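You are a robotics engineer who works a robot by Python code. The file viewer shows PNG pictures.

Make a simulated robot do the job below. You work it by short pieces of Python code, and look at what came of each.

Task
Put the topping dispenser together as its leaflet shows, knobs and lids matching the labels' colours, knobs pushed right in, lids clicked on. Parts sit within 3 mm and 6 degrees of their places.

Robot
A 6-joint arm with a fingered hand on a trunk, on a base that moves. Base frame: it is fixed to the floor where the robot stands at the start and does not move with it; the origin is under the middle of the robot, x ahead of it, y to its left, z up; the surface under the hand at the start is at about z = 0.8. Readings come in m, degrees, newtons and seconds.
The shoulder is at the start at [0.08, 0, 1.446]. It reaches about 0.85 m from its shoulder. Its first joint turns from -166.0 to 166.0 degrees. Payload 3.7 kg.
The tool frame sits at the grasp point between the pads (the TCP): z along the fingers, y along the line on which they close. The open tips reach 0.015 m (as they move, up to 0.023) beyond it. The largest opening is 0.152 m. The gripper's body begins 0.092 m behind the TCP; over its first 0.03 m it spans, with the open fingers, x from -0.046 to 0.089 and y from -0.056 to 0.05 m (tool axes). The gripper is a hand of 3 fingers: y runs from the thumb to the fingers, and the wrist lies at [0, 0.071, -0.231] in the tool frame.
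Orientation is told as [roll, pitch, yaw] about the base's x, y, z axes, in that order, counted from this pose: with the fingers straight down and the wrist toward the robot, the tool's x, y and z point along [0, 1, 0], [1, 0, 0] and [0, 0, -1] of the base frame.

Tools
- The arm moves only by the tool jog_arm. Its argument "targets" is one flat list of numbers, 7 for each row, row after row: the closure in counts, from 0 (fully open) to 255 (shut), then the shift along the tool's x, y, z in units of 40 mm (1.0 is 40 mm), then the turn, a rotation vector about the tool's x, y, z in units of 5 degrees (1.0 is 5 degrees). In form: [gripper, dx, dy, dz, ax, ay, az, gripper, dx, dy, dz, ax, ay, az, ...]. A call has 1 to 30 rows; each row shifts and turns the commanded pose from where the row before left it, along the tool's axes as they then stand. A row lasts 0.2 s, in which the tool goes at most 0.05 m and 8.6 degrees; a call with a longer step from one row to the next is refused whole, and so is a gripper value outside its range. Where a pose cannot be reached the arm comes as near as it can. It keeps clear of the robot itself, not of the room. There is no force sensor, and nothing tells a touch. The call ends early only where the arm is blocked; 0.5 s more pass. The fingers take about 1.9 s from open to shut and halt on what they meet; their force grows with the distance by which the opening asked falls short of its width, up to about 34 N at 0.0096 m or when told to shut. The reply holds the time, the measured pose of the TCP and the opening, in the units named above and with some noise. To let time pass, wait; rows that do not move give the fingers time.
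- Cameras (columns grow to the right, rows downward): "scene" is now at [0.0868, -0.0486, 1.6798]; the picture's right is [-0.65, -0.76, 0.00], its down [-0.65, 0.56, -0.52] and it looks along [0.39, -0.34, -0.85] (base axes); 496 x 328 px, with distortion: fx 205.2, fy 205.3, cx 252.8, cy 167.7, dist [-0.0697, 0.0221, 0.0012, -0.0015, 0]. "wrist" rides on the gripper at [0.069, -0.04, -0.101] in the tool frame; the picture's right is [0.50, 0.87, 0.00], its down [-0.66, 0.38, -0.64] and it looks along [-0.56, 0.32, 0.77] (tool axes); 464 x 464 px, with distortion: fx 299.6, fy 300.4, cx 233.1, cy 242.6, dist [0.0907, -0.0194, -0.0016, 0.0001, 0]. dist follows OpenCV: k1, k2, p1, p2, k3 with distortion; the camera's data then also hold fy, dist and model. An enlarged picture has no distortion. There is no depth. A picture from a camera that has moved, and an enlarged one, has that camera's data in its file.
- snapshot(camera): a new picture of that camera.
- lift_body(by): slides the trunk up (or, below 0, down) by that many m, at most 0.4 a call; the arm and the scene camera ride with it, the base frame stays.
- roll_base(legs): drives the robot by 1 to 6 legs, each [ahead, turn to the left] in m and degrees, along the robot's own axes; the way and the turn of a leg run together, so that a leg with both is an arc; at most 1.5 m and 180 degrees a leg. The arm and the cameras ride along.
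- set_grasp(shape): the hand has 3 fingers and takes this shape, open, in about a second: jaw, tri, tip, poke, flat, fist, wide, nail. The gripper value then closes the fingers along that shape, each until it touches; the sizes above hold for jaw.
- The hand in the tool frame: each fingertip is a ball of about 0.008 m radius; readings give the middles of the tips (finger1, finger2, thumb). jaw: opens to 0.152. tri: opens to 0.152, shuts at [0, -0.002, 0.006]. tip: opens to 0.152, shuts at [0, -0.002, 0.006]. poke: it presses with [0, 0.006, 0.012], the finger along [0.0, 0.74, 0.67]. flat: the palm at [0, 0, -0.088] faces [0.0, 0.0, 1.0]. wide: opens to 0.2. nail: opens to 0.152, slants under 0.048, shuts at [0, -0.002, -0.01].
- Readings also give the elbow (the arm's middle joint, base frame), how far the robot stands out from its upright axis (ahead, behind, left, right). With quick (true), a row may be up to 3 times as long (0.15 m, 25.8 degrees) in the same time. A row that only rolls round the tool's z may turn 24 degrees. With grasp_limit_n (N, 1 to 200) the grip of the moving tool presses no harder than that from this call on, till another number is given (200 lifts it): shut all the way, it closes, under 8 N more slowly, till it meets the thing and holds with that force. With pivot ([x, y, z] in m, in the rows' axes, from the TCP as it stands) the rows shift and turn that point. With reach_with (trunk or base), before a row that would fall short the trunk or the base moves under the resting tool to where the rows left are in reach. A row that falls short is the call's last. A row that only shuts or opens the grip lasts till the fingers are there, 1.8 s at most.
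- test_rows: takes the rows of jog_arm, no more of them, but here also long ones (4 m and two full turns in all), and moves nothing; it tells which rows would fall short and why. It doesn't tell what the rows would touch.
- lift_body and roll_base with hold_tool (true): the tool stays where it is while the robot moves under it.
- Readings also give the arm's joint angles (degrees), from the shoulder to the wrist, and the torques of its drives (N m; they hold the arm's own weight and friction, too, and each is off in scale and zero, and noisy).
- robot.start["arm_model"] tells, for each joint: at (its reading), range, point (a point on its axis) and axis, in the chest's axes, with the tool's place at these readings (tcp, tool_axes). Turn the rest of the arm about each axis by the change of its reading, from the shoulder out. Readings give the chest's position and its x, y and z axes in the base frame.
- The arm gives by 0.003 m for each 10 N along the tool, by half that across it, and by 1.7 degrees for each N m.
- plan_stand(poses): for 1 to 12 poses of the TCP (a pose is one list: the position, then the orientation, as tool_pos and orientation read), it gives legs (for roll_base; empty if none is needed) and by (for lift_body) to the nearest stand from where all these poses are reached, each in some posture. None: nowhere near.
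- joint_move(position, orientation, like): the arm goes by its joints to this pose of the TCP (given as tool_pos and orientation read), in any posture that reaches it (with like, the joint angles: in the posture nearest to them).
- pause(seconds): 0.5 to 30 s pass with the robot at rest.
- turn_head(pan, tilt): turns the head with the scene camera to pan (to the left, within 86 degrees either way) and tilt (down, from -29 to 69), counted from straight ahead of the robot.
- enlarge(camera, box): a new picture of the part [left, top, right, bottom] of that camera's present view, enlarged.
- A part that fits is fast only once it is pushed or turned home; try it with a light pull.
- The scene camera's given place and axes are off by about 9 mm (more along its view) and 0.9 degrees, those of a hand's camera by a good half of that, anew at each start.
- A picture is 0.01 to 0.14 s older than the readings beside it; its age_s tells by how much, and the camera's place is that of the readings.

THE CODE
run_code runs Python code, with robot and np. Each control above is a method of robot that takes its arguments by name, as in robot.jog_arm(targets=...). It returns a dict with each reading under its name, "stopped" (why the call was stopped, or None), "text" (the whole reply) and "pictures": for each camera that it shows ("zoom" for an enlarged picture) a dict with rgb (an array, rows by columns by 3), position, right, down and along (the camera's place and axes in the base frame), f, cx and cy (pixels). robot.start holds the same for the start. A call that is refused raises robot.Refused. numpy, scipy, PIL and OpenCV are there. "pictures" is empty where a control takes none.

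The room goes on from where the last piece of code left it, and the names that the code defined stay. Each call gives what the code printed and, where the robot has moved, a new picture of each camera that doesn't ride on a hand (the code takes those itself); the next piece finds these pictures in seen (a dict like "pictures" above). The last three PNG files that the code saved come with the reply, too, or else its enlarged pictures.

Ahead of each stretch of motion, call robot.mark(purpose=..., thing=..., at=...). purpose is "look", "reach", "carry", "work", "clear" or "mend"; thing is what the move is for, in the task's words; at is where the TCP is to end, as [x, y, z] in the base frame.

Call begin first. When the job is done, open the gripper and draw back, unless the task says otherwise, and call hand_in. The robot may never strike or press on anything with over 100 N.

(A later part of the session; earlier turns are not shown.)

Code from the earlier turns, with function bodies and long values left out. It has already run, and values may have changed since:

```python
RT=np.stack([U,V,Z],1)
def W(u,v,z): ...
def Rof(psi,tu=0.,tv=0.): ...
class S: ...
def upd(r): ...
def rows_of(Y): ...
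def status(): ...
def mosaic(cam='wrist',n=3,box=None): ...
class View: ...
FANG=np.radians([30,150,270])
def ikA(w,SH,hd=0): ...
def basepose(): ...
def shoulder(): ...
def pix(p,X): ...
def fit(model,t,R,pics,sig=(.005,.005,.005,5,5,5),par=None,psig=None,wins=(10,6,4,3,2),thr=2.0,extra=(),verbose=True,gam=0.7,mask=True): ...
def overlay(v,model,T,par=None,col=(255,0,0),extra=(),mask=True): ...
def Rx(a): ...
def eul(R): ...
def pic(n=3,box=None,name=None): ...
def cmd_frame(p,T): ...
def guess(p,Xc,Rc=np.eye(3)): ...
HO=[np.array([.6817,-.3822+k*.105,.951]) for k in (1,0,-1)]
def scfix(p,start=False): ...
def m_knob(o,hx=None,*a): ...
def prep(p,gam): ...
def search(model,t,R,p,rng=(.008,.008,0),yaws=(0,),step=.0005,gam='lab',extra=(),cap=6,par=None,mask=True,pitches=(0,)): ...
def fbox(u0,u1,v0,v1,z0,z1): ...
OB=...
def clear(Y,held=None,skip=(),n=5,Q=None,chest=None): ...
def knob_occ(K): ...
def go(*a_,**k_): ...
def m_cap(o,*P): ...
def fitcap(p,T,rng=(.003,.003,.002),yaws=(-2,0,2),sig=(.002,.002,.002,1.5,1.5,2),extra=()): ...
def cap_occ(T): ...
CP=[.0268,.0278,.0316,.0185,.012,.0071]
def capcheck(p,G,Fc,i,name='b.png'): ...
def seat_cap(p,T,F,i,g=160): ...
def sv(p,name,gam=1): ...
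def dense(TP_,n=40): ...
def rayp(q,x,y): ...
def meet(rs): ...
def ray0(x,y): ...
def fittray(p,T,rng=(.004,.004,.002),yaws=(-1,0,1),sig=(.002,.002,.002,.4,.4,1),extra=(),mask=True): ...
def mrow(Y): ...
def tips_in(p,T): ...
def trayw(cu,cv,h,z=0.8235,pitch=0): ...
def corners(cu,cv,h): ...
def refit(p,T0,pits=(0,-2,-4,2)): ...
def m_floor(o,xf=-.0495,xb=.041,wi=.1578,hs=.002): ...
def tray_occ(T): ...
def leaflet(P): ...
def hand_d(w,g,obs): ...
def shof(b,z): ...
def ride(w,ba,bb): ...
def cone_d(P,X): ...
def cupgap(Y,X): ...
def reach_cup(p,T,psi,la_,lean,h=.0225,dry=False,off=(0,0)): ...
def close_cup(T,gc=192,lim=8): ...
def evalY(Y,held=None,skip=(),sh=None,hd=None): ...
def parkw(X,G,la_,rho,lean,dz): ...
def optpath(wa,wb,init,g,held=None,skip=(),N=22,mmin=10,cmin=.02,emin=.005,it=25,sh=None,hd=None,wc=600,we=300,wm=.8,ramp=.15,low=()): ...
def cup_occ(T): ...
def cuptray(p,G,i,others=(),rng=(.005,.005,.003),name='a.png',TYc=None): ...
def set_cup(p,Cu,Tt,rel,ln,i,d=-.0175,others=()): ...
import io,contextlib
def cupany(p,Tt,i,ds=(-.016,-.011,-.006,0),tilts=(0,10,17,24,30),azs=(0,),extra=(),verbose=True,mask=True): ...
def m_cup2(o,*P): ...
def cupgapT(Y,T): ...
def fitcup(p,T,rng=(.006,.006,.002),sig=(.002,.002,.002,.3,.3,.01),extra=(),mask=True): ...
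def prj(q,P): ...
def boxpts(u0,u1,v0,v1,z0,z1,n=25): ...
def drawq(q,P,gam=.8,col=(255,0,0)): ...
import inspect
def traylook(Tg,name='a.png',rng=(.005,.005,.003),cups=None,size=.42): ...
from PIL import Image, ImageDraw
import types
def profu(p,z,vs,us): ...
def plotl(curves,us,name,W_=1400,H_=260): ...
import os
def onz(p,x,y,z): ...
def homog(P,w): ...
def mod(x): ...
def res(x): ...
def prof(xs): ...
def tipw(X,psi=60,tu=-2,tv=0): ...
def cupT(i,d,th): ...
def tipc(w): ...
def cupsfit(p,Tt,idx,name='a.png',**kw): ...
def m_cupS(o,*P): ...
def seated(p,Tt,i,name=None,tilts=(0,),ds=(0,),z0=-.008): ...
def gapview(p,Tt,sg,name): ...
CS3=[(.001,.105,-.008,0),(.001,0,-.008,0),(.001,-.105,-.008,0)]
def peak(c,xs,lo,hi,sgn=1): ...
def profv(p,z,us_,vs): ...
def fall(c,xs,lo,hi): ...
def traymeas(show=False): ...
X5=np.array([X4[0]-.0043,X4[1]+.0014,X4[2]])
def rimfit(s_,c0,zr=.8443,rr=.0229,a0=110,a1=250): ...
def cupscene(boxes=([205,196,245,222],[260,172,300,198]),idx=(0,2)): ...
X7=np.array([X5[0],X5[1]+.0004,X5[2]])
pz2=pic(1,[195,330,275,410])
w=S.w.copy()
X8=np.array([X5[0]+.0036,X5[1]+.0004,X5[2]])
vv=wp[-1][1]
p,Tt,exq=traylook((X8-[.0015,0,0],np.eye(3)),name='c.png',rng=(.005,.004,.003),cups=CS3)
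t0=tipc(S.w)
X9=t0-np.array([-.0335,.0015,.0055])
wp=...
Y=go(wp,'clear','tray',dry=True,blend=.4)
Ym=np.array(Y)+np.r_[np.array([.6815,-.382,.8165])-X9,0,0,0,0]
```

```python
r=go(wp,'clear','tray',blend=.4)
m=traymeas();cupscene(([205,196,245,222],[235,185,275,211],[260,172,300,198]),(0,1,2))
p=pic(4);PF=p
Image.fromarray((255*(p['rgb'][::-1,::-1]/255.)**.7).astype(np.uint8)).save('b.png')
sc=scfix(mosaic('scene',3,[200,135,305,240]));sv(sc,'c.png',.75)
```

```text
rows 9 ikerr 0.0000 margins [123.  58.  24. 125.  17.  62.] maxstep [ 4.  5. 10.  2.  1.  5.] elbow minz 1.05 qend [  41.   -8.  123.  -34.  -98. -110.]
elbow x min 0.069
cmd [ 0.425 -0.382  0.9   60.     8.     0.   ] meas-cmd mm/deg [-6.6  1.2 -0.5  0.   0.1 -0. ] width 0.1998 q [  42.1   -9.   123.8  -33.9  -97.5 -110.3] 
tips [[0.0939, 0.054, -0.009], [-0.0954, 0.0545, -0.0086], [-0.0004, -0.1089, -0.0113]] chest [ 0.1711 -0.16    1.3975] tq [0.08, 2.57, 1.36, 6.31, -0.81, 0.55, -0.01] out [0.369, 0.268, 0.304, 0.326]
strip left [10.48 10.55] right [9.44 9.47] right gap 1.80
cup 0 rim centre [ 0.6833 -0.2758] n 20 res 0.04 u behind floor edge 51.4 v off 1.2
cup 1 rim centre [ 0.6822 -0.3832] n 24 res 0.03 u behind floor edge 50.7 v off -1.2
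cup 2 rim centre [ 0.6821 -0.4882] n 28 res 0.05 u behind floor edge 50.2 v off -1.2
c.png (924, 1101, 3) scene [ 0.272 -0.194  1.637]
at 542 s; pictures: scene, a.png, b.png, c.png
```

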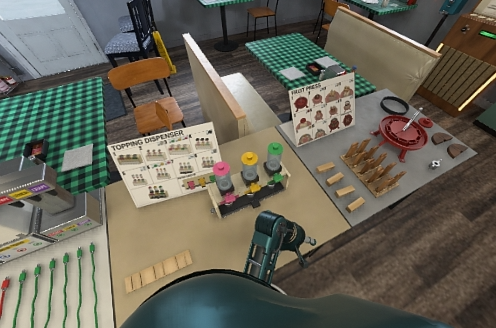

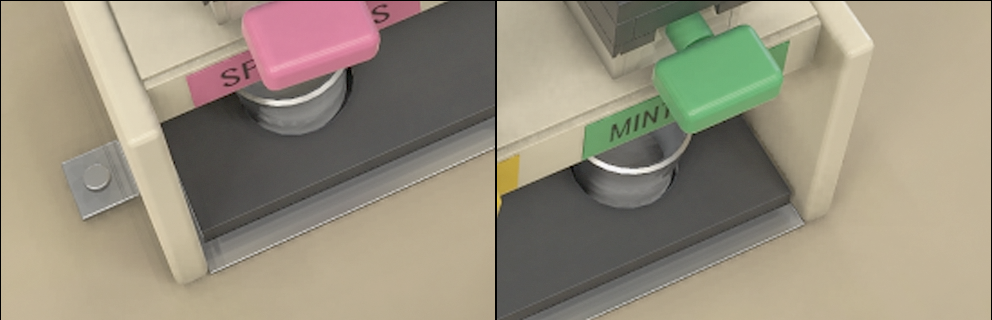

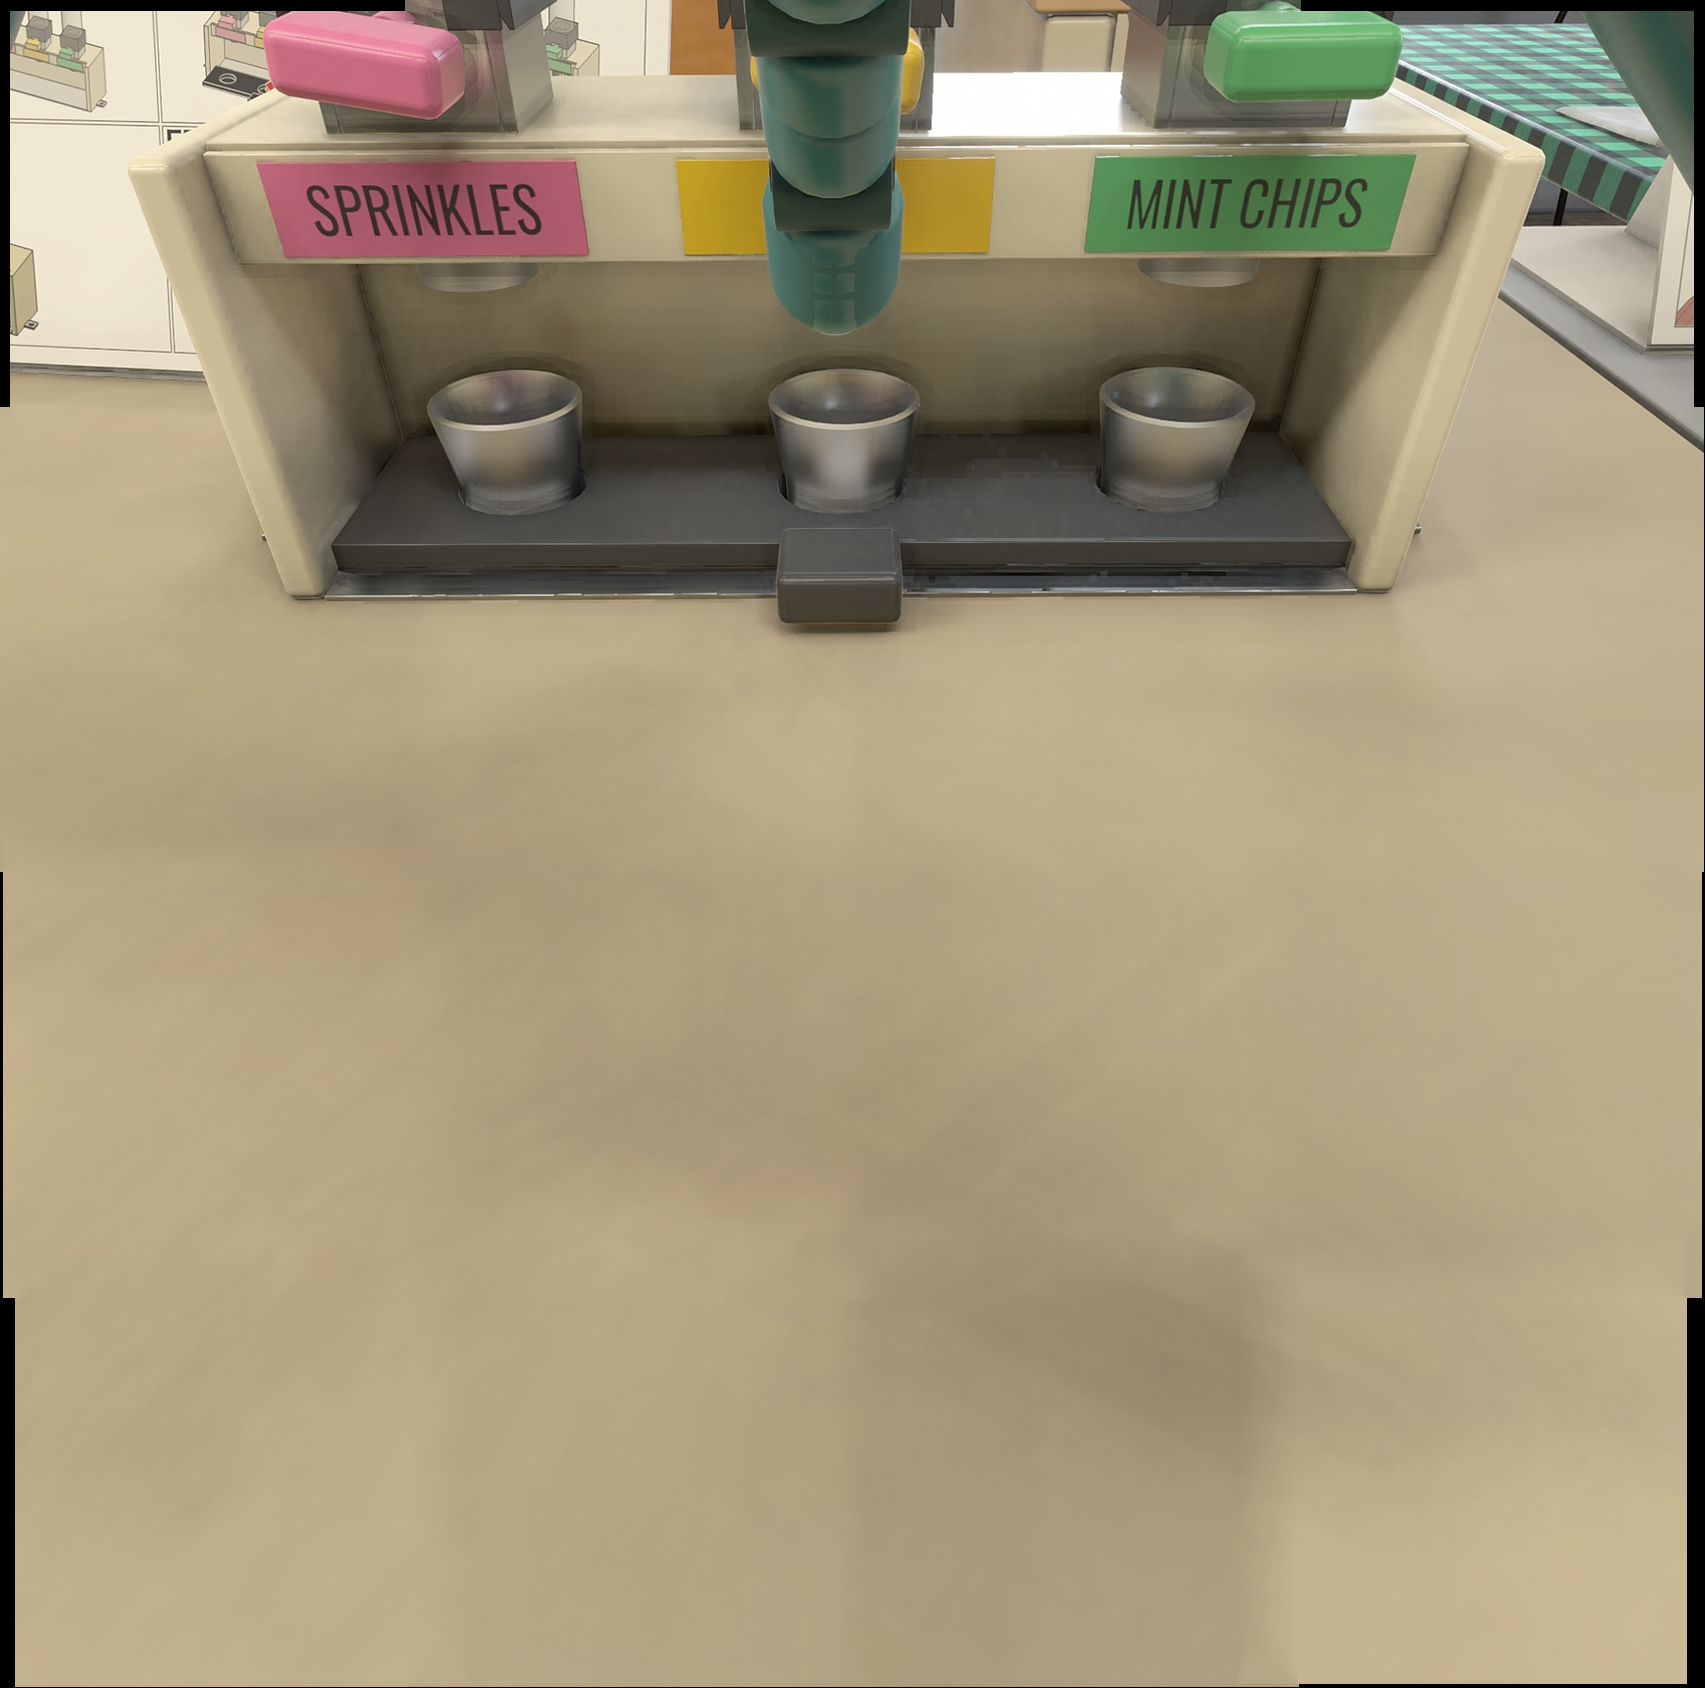

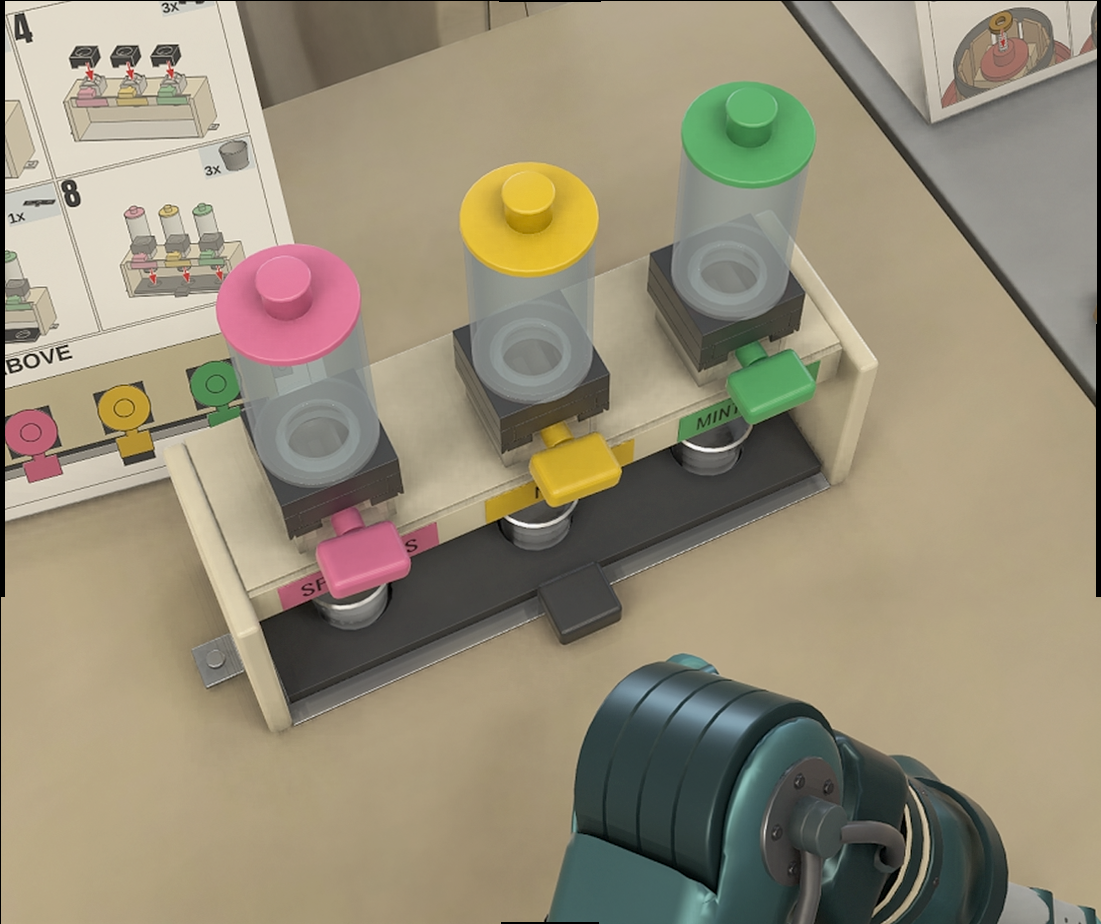

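```python
pk=pic(2,[330,394,420,464]);pg=pic(2,[70,394,160,464])
ims=[]
for q_,v0 in((pk,-.277),(pg,-.487)):
    View(q_,np.array([.632,v0,.943]),.07,size=700,gamma=.8).save('t.png');ims.append(np.array(Image.open('t.png')))
os.remove('t.png');Image.fromarray(np.hstack(ims)).save('a.png')
```

```text
at 542 s; pictures: a.png
```

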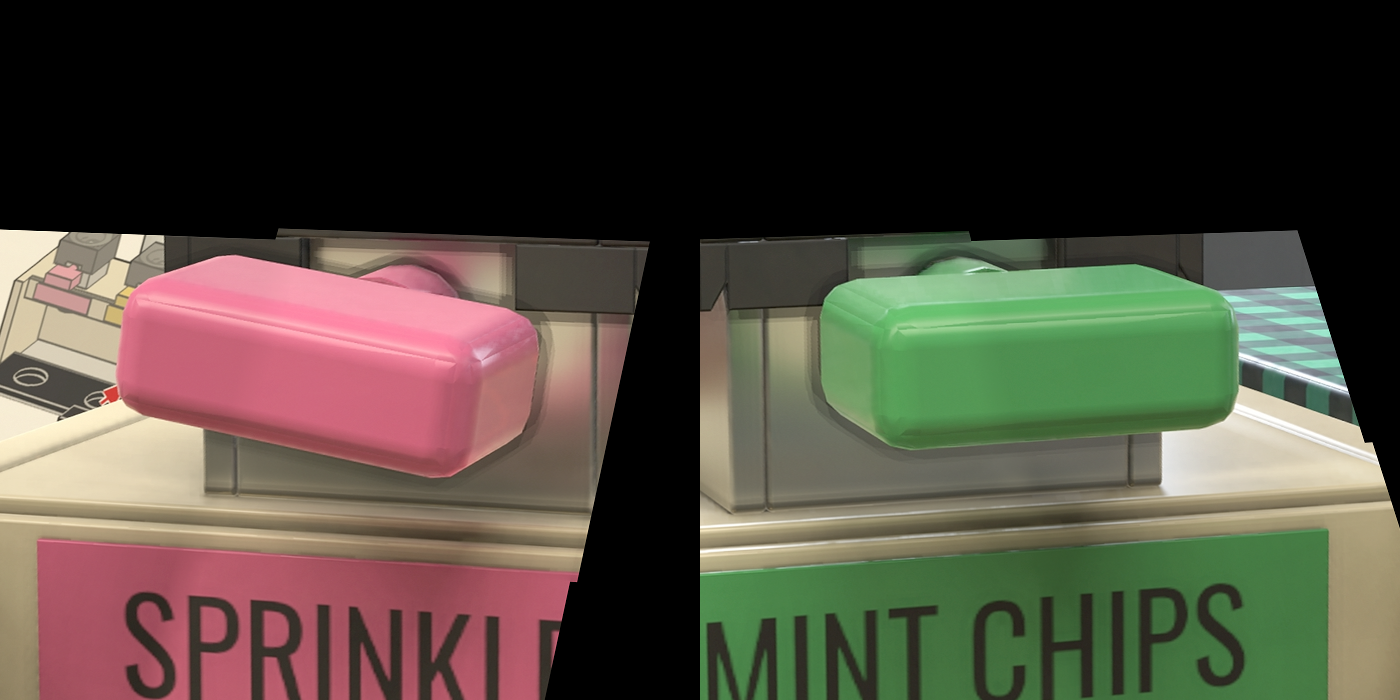

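```python
def kfit(q_,i,name=None,rolls=(0,8,-8),off=np.zeros(3),sig=(.003,.003,.002,8,.5,.5),verbose=True):
    best=None;prep(q_,'lab')
    for ro in rolls:
        s=io.StringIO()
        try:
            with contextlib.redirect_stdout(s):
                K=search(m_knob,HO[i]+[-.0474,0,-.009]+off,Rx(ro),q_,(.005,.004,.002),step=.0007,extra=[('box',HO[i]+off+[0,0,-.015],[.0236,.0245,.015])],mask=q_['cam']=='wrist')
                K=fit(m_knob,*K,q_,wins=(7,5,4,3,2),sig=sig,gam='lab',extra=[('box',K[0]+[.0474,0,-.006],[.0236,.0245,.015])],mask=q_['cam']=='wrist')
        except Exception as ex_: continue
        t=s.getvalue();n=t.split(' n ')[1].split()[0].split('/');sc_=int(n[0])/int(n[1])
        if best is None or sc_>best[0]: best=(sc_,K,t.strip())
    if best is None: print(i,'no fit');return None
    if verbose: print(i,'rpy',eul(best[1][1]).round(1),'centre-nominal',((best[1][0]-HO[i]-[-.0474,0,-.009])*1e3).round(1),best[2][-28:])
    if name: overlay(View(q_,best[1][0],.08,size=600),m_knob,best[1]).save(name)
    return best[1]
sk=scfix(mosaic('scene',2,[215,170,290,210]))
print('scene now');KS=[kfit(sk,i,'abc'[i]+'.png') for i in range(3)]
print('wrist now');kfit(pk,0);kfit(pg,2)
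for k in ['MS4','PS','pz','ps']:
    q_=globals()[k];px_=np.ravel(pix(q_,np.array([HO[0]+[-.0474,0,-.009]])));print(k,q_['rgb'].shape,px_.round(),np.round(q_['S']['w'],3))
```

```text
scene now
0 rpy [ 8.9 -0.  -0. ] centre-nominal [-2.2  1.2 -0.9] 0.5 0.4]  n 105/166 med 0.28
1 rpy [ 5.  -0.  -0.1] centre-nominal [-3.2  0.7  0.8]  0.5 0.4]  n 97/148 med 0.38
2 rpy [-3.2 -0.1 -0.2] centre-nominal [-3.3  1.1  1.4] 0.5 0.4]  n 107/152 med 0.51
wrist now
0 rpy [ 8.6 -0.7 -0. ] centre-nominal [-3.5  1.9 -0.1] 0.2 0.4]  n 123/155 med 0.21
2 rpy [-1.  -0.9 -0.1] centre-nominal [-3.1  3.   0.9] 0.2 0.4]  n 108/163 med 0.34
MS4 (624, 936, 3) [173. 915.] [  0.628  -0.487   0.952 118.871  -0.509  -0.176]
PS (922, 1394, 3) [741. 518.] [  0.515   0.029   1.123 185.132   1.728   0.169]
pz (940, 1004, 3) [1070.  398.] [  0.515   0.029   1.123 185.132   1.728   0.169]
ps (619, 855, 3) [1032.  263.] [  0.919   0.174   0.865 126.5    24.262   3.41 ]
at 542 s; pictures: a.png, b.png, c.png
```

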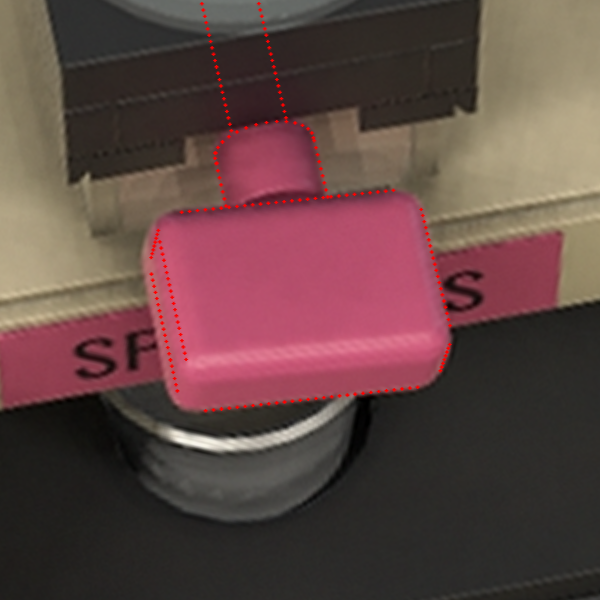

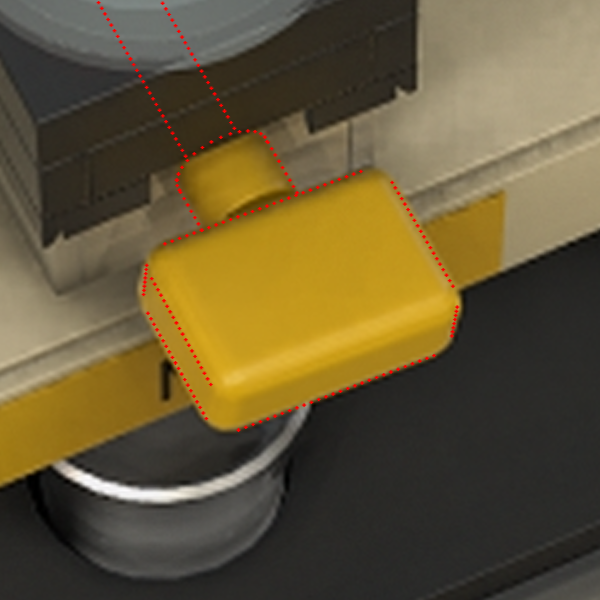

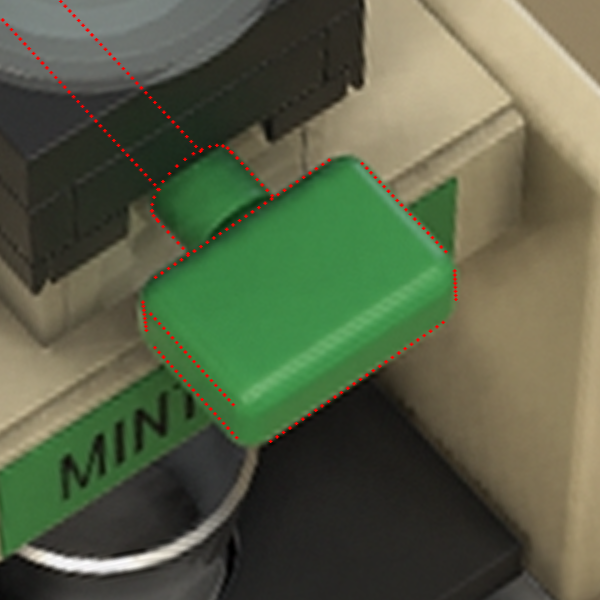

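```python
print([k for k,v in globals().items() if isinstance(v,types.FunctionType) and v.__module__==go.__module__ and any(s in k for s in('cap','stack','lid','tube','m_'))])
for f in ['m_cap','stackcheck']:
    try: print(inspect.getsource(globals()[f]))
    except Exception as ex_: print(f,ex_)
for k in ['PS','pz']:
    print(k);q_=globals()[k]
    for i in range(3): kfit(q_,i)
for n in range(45,119):
    k='M%d'%n
    if k in globals() and isinstance(globals()[k],dict):
        q_=globals()[k];vis=[]
        for i in range(3):
            X=HO[i]+[-.0474,0,-.009];x,y=np.ravel(pix(q_,np.array([X])));H_,W_=q_['rgb'].shape[:2]
            if 60<x<W_-60 and 60<y<H_-60:
                c=q_['rgb'][int(y),int(x)].astype(int);ok=[(c[0]>c[1]+30 and c[2]>c[1]),(c[0]>c[2]+50 and c[1]>c[2]+40 and c[0]>c[1]),(c[1]>c[0]+30 and c[1]>c[2]+25)][i]
                if ok: vis.append(i)
        if vis: print(k,q_['cam'][0],np.round(q_['S']['w'][:4],3).tolist(),vis,end=' | ')
```

```text
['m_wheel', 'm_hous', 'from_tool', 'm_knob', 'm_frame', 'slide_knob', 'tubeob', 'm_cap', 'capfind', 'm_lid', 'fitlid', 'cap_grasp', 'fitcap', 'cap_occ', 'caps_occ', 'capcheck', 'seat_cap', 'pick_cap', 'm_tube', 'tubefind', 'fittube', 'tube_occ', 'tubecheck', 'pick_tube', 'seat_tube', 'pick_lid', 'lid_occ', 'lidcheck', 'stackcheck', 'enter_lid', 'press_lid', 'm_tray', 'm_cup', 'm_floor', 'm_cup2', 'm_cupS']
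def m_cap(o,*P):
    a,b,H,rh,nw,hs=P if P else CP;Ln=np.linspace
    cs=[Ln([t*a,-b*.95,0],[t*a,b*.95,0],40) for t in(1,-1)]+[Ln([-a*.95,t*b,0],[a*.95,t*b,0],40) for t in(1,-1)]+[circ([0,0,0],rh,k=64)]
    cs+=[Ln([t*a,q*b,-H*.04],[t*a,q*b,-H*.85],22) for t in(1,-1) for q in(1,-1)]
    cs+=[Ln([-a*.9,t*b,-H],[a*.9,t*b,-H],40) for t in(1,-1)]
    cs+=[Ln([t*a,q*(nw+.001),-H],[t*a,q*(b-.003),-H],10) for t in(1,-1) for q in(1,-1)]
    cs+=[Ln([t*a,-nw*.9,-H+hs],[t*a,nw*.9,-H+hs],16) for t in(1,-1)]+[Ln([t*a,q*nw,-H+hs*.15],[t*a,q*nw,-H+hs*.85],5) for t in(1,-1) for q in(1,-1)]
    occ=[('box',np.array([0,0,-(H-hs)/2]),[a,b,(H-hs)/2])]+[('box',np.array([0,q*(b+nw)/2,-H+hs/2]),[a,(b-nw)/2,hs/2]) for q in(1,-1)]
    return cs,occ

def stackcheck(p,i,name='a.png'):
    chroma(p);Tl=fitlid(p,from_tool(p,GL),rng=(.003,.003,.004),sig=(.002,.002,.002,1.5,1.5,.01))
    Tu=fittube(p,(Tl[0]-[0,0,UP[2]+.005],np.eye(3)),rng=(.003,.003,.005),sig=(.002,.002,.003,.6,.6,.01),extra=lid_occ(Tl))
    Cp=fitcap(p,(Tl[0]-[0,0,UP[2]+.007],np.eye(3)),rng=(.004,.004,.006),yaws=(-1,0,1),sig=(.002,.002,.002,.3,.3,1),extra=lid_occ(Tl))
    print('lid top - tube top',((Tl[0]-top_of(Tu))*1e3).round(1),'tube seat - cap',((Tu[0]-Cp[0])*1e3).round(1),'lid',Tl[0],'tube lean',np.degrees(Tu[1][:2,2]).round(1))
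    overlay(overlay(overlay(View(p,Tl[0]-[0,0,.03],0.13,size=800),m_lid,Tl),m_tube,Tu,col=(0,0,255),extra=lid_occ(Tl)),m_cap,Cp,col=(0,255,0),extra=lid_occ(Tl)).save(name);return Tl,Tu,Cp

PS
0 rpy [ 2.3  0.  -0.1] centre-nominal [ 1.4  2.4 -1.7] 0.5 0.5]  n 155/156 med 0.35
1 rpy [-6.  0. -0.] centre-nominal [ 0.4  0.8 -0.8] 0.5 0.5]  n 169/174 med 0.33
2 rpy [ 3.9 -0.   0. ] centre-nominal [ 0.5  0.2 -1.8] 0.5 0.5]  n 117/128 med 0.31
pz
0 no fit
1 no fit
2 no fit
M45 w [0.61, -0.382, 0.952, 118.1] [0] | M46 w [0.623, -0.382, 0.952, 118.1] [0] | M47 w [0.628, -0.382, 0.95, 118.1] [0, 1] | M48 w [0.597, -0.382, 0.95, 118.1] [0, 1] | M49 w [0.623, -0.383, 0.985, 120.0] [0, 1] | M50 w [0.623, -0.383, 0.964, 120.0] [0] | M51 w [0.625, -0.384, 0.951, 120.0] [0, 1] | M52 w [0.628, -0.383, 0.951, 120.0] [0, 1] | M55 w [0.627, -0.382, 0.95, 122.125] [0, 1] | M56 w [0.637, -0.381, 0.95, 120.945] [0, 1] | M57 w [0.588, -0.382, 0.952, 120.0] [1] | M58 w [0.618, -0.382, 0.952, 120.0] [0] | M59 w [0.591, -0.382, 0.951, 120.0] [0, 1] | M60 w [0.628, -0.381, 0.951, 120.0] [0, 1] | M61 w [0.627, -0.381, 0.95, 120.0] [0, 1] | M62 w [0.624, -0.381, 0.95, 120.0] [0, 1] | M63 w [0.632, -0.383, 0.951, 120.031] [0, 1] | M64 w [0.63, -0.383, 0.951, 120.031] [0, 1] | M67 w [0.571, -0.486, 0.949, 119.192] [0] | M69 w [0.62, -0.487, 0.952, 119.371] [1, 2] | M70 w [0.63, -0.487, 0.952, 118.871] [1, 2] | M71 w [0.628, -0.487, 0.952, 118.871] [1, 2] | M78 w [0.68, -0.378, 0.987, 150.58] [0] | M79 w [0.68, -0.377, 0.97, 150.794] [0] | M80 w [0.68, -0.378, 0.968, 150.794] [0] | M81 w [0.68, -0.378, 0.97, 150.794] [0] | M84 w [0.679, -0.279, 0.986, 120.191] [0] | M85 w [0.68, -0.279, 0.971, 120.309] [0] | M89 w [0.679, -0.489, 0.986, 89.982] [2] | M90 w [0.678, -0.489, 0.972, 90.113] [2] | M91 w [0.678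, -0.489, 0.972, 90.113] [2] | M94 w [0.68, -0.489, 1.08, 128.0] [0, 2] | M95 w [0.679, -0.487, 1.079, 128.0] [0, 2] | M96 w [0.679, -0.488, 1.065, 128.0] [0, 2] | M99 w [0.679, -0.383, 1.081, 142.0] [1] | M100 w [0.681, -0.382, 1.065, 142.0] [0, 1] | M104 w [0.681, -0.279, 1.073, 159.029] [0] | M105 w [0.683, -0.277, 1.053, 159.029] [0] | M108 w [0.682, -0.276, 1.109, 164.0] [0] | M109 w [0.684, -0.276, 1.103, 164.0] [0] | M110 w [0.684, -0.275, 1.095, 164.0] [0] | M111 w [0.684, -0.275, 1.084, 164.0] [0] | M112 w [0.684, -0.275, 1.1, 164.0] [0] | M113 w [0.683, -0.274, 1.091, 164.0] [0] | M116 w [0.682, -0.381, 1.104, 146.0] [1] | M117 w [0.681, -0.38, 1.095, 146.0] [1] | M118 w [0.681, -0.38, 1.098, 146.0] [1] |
at 542 s; pictures: none, as the robot has not moved
```

```python
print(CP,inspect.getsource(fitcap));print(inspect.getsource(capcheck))
def kcap(q_,i,name=None,zc=None,rolls=(0,8,-8)):
    isw=q_['cam']=='wrist';prep(q_,'lab')
    K=kfit(q_,i,verbose=False,rolls=rolls)
    if K is None: return
    ko=knob_occ(K)[:2]+[('cyl',HO[i]+[0,0,.05],np.array([0,0,1.]),.026,.04)]
    s=io.StringIO()
    with contextlib.redirect_stdout(s):
        C0_=K[0]+[.0474,0,.009+ZCAP]
        C=search(m_cap,C0_,np.eye(3),q_,(.005,.003,.001),step=.0005,extra=ko,mask=isw)
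        C=fit(m_cap,*C,q_,wins=(5,4,3,2),sig=(.003,.003,.0004,.2,.2,1),gam='lab',extra=ko,mask=isw)
        # knob again, on the cap's axis
        K2=fit(m_knob,np.r_[K[0][0],C[0][1],C[0][2]-ZCAP-.0093],K[1],q_,wins=(7,5,4,3,2),sig=(.004,.0004,.0003,8,.5,.5),gam='lab',extra=cap_occ(C),mask=isw)
    t=s.getvalue().strip().split('\n')
    print(i,'roll %.1f'%eul(K2[1])[0],'knob-cap mm',((K2[0]-C[0]+[.0474,0,.009+ZCAP])*1e3).round(1),'cap-HO',((C[0]-HO[i]-[0,0,ZCAP])*1e3).round(1),'|',t[-2][-20:],'|',t[-1][-20:])
    if name: overlay(overlay(View(q_,K2[0]+[.025,0,.005],.1,size=700,gamma=.7),m_knob,K2,extra=cap_occ(C)),m_cap,C,col=(0,255,0),extra=ko).save(name)
    return K2,C
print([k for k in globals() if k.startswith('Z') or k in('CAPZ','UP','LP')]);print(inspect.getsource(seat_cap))
```

```text
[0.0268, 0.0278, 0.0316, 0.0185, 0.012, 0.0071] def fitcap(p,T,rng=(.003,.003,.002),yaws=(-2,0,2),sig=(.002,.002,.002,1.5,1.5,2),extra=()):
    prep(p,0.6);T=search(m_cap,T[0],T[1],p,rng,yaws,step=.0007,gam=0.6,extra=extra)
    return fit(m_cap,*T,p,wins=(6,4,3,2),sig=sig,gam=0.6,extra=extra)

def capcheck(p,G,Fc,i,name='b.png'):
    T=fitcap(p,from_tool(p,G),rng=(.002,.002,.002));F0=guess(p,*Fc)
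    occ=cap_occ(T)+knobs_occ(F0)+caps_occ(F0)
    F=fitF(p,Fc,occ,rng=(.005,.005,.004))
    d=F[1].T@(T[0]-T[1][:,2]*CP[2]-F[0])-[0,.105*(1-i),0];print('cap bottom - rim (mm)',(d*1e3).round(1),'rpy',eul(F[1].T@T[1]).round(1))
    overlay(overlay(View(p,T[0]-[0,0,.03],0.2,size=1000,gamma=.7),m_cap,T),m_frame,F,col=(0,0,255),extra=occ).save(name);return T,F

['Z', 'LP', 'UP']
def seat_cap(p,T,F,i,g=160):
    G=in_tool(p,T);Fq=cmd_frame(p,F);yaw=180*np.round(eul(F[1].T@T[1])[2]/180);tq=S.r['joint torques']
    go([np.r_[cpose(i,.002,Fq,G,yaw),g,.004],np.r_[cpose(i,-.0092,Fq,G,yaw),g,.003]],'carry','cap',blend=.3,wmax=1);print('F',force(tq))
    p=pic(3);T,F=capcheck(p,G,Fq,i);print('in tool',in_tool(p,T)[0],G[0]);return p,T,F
at 542 s; pictures: none, as the robot has not moved
```

```python
ZCAP=.0236
print('now');out=[kcap(sk,i,'abc'[i]+'.png') for i in range(3)]
for k,ii in [('M85',[0]),('M91',[2]),('M96',[2]),('M100',[1]),('M105',[0]),('M111',[0]),('M118',[1]),('PS',[0,1,2])]:
    print(k)
    for i in ii:
        try: kcap(globals()[k],i)
        except Exception as ex_: print(i,'fail',ex_)
```

```text
now
0 roll 9.8 knob-cap mm [-2.   0.4 -0.3] cap-HO [ 0.4  0.2 -1.8] |   n 183/253 med 0.49 | ]  n 94/146 med 0.49
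1 roll 4.3 knob-cap mm [-1.2  0.2 -0.3] cap-HO [-1.6  0.1  0.3] |   n 239/255 med 0.26 | ]  n 98/145 med 0.40
2 roll -3.7 knob-cap mm [-0.9 -0.  -0.3] cap-HO [-2.   0.9  0.9] |   n 175/188 med 0.19 |   n 100/145 med 0.41
M85
0 roll 4.2 knob-cap mm [-0.7 -0.2 -0.3] cap-HO [ 1.5 -0.5  1.6] |   n 154/176 med 0.19 | ]  n 76/114 med 0.29
M91
2 roll 3.5 knob-cap mm [-0.9  0.2 -0.3] cap-HO [0.5 0.9 0.5] |   n 157/248 med 0.50 | ]  n 83/175 med 0.29
M96
2 roll 1.3 knob-cap mm [ 0.8 -0.2 -0.3] cap-HO [0.2 0.4 3. ] |   n 207/241 med 0.14 | ]  n 89/169 med 0.55
M100
1 roll 3.1 knob-cap mm [-0.3 -0.5 -0.4] cap-HO [ 1.3  1.4 -1. ] |   n 111/158 med 0.37 |   n 112/149 med 0.41
M105
0 roll 1.6 knob-cap mm [-0.1 -0.  -0.3] cap-HO [ 1.2 -0.3  2.4] |   n 140/161 med 0.21 | 4]  n 71/94 med 0.39
M111
0 roll 8.5 knob-cap mm [-0.2 -0.1 -0.3] cap-HO [ 3.  -1.5  1.8] |   n 163/181 med 0.22 | ]  n 90/135 med 0.31
M118
1 roll 11.1 knob-cap mm [ 0.6 -0.2 -0.3] cap-HO [ 0.9 -0.4  1.5] |   n 124/161 med 0.35 | ]  n 93/154 med 0.66
PS
0 roll 2.8 knob-cap mm [-1.8  0.3 -0.3] cap-HO [ 3.7  0.  -2.2] |   n 221/237 med 0.19 | ]  n 92/153 med 0.64
1 roll -5.0 knob-cap mm [-0.5  0.2 -0.3] cap-HO [0.8 0.3 0.2] |   n 231/257 med 0.24 |   n 147/151 med 0.33
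2 roll 0.9 knob-cap mm [-1.2  0.  -0.3] cap-HO [ 1.9  0.1 -1.8] |   n 215/247 med 0.14 |   n 129/145 med 0.26
at 542 s; pictures: a.png, b.png, c.png
```

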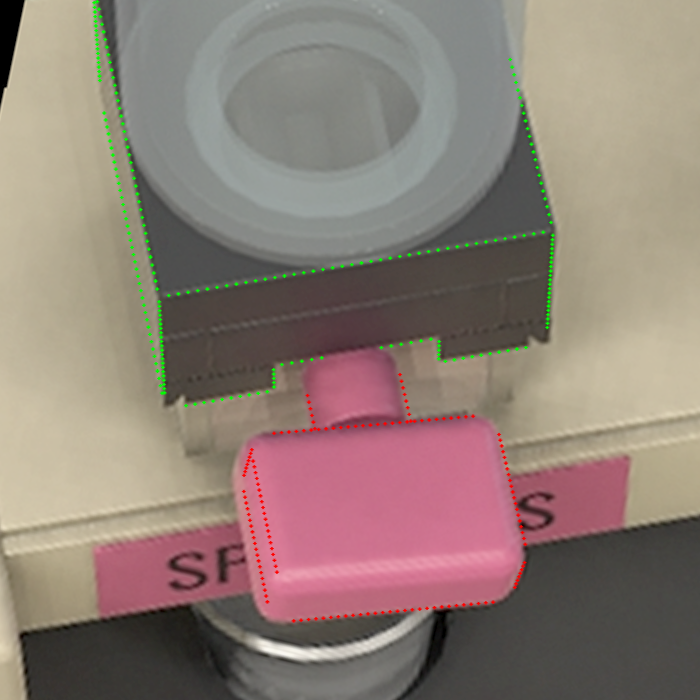

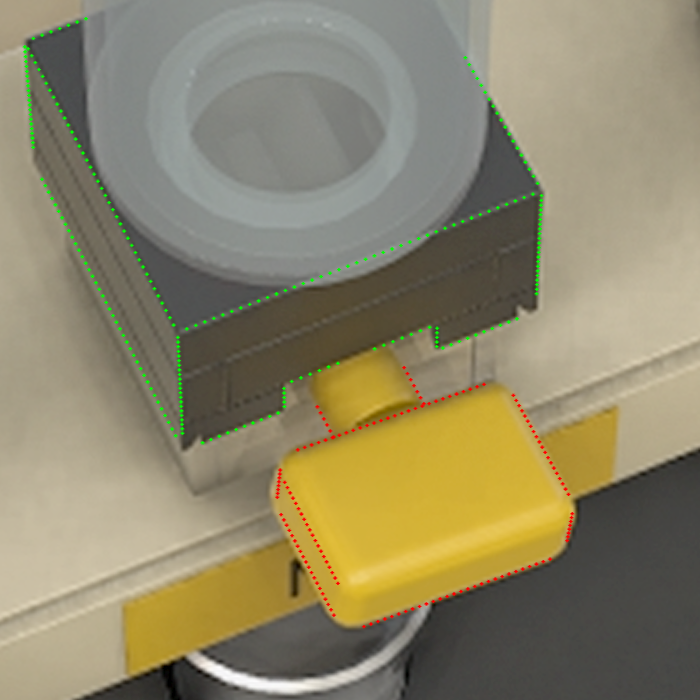

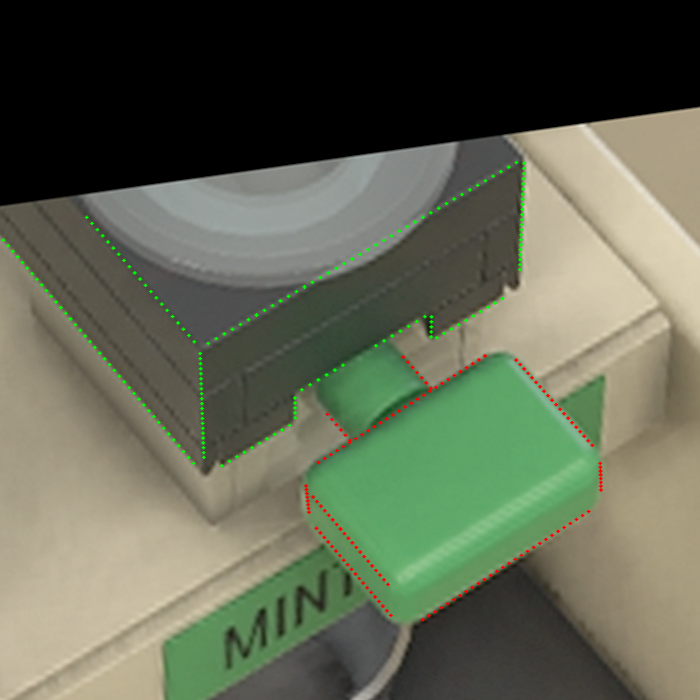

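```python
S.wide=False
KC=[h+[-.0474,0,-.0093] for h in HO]
def levw(K,dx=0,dz=0,lean=30,r=.0155,psi=120,dy=0):
    R=RT.T@Rof(psi,lean,0);tips=np.array([[r*np.cos(a),r*np.sin(a),.006] for a in FANG])@R.T
    far=tips[np.argsort(-tips[:,0])[:2]];mid=far.mean(0)
    return np.r_[np.array(K)+[dx,dy,.015+dz]-mid,psi,lean,0],tips-mid
print(np.degrees(FANG))
for lean in (25,30,35):
    for i in range(3):
        w_,t_=levw(KC[i],-.002,0,lean)
        print(lean,i,np.round(w_[:3],4),'margin',int(ikA(w_,shoulder()[None],basepose()[2])[1][0]),ikA(w_,shoulder()[None],basepose()[2])[0][0].round(0));clear(np.array([np.r_[w_,230]]),skip=('k%d'%i,),n=4)
    print((t_*1e3).round(1))
print(list(OB))
S.wide=True
```

```text
[ 30. 150. 270.]
25 0 [ 0.6227 -0.2772  0.9589] margin 22 [  12.   -5.   -0.  125.  -26.  -69. -127.]
clear: ['t0/finger 14@0', 'h0/finger 16@0', 't0/palm 22@0', 'top/finger 29@0']
25 1 [ 0.6227 -0.3822  0.9589] margin 26 [  33.    1.   -0.  117.   -8.  -63. -145.]
clear: ['t1/finger 14@0', 'h1/finger 16@0', 't1/palm 21@0', 'top/finger 29@0']
25 2 [ 0.6227 -0.4872  0.9589] margin 12 [  47.   12.   -0.  103.    5.  -60. -159.]
clear: ['t2/finger 13@0', 'h2/finger 16@0', 't2/palm 21@0', 'top/finger 29@0']
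[[-21.1   0.   -9.8]
 [  0.   13.4   0. ]
 [ -0.  -13.4  -0. ]]
30 0 [ 0.6226 -0.2772  0.958 ] margin 21 [  13.   -9.   -0.  125.  -26.  -62. -123.]
clear: ['t0/finger 15@0', 'h0/finger 17@0', 'top/finger 29@0', 't0/palm 31@0']
30 1 [ 0.6226 -0.3822  0.958 ] margin 27 [  34.   -1.   -0.  118.   -5.  -57. -145.]
clear: ['t1/finger 15@0', 'h1/finger 17@0', 'top/finger 29@0', 't1/palm 31@0']
30 2 [ 0.6226 -0.4872  0.958 ] margin 11 [  49.   10.   -0.  104.   10.  -54. -161.]
clear: ['t2/finger 14@0', 'h2/finger 17@0', 'top/finger 29@0', 't2/palm 30@0']
[[-20.1   0.  -11.6]
 [  0.   13.4   0. ]
 [ -0.  -13.4  -0. ]]
35 0 [ 0.6225 -0.2772  0.9572] margin 22 [  14.  -12.   -0.  125.  -26.  -54. -119.]
clear: ['t0/finger 16@0', 'h0/finger 17@0', 'top/finger 29@0', 't0/palm 40@0']
35 1 [ 0.6225 -0.3822  0.9572] margin 27 [  36.   -4.   -0.  117.   -1.  -50. -145.]
clear: ['t1/finger 16@0', 'h1/finger 17@0', 'top/finger 29@0', 't1/palm 40@0']
35 2 [ 0.6225 -0.4872  0.9572] margin 9 [  51.    8.   -0.  103.   16.  -49. -163.]
clear: ['t2/finger 15@0', 'h2/finger 17@0', 'top/finger 29@0', 't2/palm 39@0']
[[-19.    0.  -13.3]
 [  0.   13.4   0. ]
 [ -0.  -13.4  -0. ]]
['table', 'top', 'wallL', 'wallR', 'back', 'leaflet', 'soda', 'tower', 'h0', 'h1', 'h2', 'k0', 'k1', 'k2', 'leaf2', 't2', 't1', 't0', 'rack', 'n0', 'n1', 'n2', 'wedge', 'col', 'nozzle', 'tray', 'handle']
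at 542 s; pictures: none, as the robot has not moved
```

```python
robot.mark(purpose='mend',thing='pink knob',at=[float(x) for x in W(.62,-.277,.965)])
r=robot.set_grasp(shape='jaw');S.wide=False;S.g=0;upd(r);status()
OFFC=np.array([.004,-.002,0])   # command minus measured, as seen in this posture
e,_=levw(KC[0]+OFFC,-.006,.010)
wp=[[.49,-.34,.955,85,18,0,110,.035],[.565,-.293,.985,112,27,0,215,.03],np.r_[e+[-.010,0,.010,0,0,0],230,.015],np.r_[e,230,.007]]
Y=go(wp,'mend','pink knob',dry=True,blend=.5);mrow(Y);clear(np.array(Y)-np.r_[OFFC,0,0,0,0],n=6);print(np.round(Y,3))
print(robot.test_rows(targets=[float(x) for x in np.ravel(rows_of(Y))])['text'])
```

```text
cmd [ 0.425 -0.382  0.9   60.     8.     0.   ] meas-cmd mm/deg [-6.4  1.3 -0.8  0.  -0.2 -0.1] width 0.1515 q [  42.    -8.9  123.6  -34.1  -97.6 -110.2] 
tips [[0.0742, 0.0433, 0.0053], [-0.0744, 0.0432, 0.0058], [-0.0001, -0.085, 0.0056]] chest [ 0.1713 -0.1601  1.3975] tq [0.4, 3.35, 1.74, 6.5, -0.59, 0.57, 0.08] out [0.346, 0.268, 0.304, 0.307]
rows 15 ikerr 0.0000 margins [124.  54.  10. 131.  17.  46.] maxstep [3. 1. 3. 2. 4. 2.] elbow minz 1.05 qend [  13.   -8.  127.  -25.  -64. -125.]
elbow x min 0.045
[16, 17, 18, 15, 13, 11, 10, 9, 9, 10, 11, 13, 15, 17, 19, 20]
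clear: ['k0/finger 5@15', 't0/finger 17@15', 'h0/finger 22@15', 't0/palm 35@15', 'top/finger 40@15', 't1/finger 46@15']
[[  0.425  -0.382   0.9    60.      8.      0.      0.   ]
 [  0.432  -0.377   0.906  62.814   9.126   0.     12.382]
 [  0.447  -0.368   0.919  68.568  11.427   0.     37.701]
 [  0.462  -0.358   0.932  74.33   13.732   0.     63.052]
 [  0.477  -0.348   0.944  80.092  16.037   0.     88.403]
 [  0.493  -0.338   0.956  86.019  18.312   0.    113.753]
 [  0.511  -0.327   0.963  92.484  20.495   0.    139.104]
 [  0.529  -0.316   0.971  99.003  22.668   0.    164.455]
 [  0.547  -0.304   0.978 105.521  24.84    0.    189.805]
 [  0.565  -0.294   0.984 111.463  26.835   0.    212.263]
 [  0.579  -0.289   0.983 114.353  27.882   0.    219.411]
 [  0.593  -0.285   0.981 116.691  28.759   0.    223.796]
 [  0.607  -0.281   0.979 119.013  29.63    0.    228.15 ]
 [  0.615  -0.279   0.975 120.     30.      0.    230.   ]
 [  0.62   -0.279   0.97  120.     30.      0.    230.   ]
 [  0.623  -0.279   0.968 120.     30.      0.    230.   ]]
every row is in reach
fingertips at the last pose, as now bent (base frame): [[0.44, -0.426, 0.919], [0.569, -0.389, 0.982], [0.525, -0.529, 0.982]]
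at 543 s; pictures: scene
```

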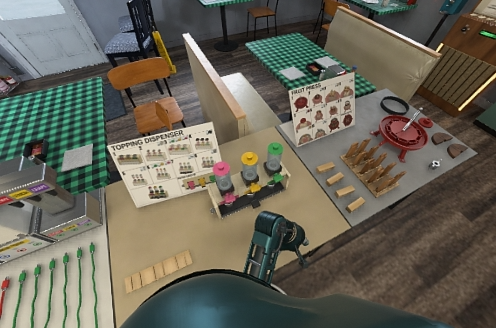

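```python
r=go(wp,'mend','pink knob',blend=.5)
def klook(i,roll,name='a.png'):
    p=pic(3);prep(p,'lab');C0_=guess(p,HO[i]+OFFC+[0,0,ZCAP],np.eye(3));K0=guess(p,KC[i]+OFFC,Rx(roll))
    hs=[('box',C0_[0]+[0,0,-ZCAP-.015],[.0236,.0245,.015])]+cap_occ(C0_)
    K=search(m_knob,*K0,p,(.006,.005,.005),step=.0007,extra=hs);K=fit(m_knob,*K,p,wins=(7,5,4,3,2),sig=(.002,.002,.002,6,.7,.7),gam='lab',extra=hs)
    print('rpy',eul(K[1]).round(1),'cmd frame',cmd_frame(p,K)[0]);Kl=(K[0],np.eye(3));print('tips rel. to level paddle',tips_in(p,Kl).tolist())
    v=overlay(View(p,K[0]+[.012,0,0],.11,size=1000,gamma=.7),m_knob,K,extra=hs);v.save(name)
    return p,K
p,K=klook(0,8.6);sv(p,'b.png',.7)
```

```text
rows 15 ikerr 0.0000 margins [124.  54.  10. 131.  17.  46.] maxstep [3. 1. 3. 2. 4. 2.] elbow minz 1.05 qend [  13.   -8.  127.  -25.  -64. -125.]
elbow x min 0.045
cmd [  0.6226  -0.2792   0.968  120.      30.       0.    ] meas-cmd mm/deg [-3.9  3.1 -1.4 -0.3 -0.5 -0.3] width 0.0153 q [  12.9   -8.5  127.2  -25.6  -64.5 -124.4] 
tips [[0.0075, 0.0048, 0.0029], [-0.0069, 0.0039, 0.0028], [0.0004, -0.0126, 0.0041]] chest [ 0.1712 -0.16    1.3975] tq [0.16, 3.26, 2.02, 6.84, -0.52, 1.31, 0.04] out [0.471, 0.268, 0.304, 0.304]
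fit [ 0.637  -0.2741  0.9372] shift mm [-0.5  0.5 -0.5] turn [-3.1 -0.   0. ] +- [1.  0.6 1.1 2.4 0.7 0.6]  n 37/53 med 0.24
rpy [ 5.4  0.6 -0.3] cmd frame [ 0.643  -0.2746  0.9384]
tips rel. to level paddle [[-26.4, -4.0, 23.0], [-15.2, 2.4, 29.4], [-13.0, -15.6, 29.3]]
b.png (1255, 1269, 3) wrist [ 0.532 -0.347  1.036]
at 546 s; pictures: scene, a.png, b.png
```

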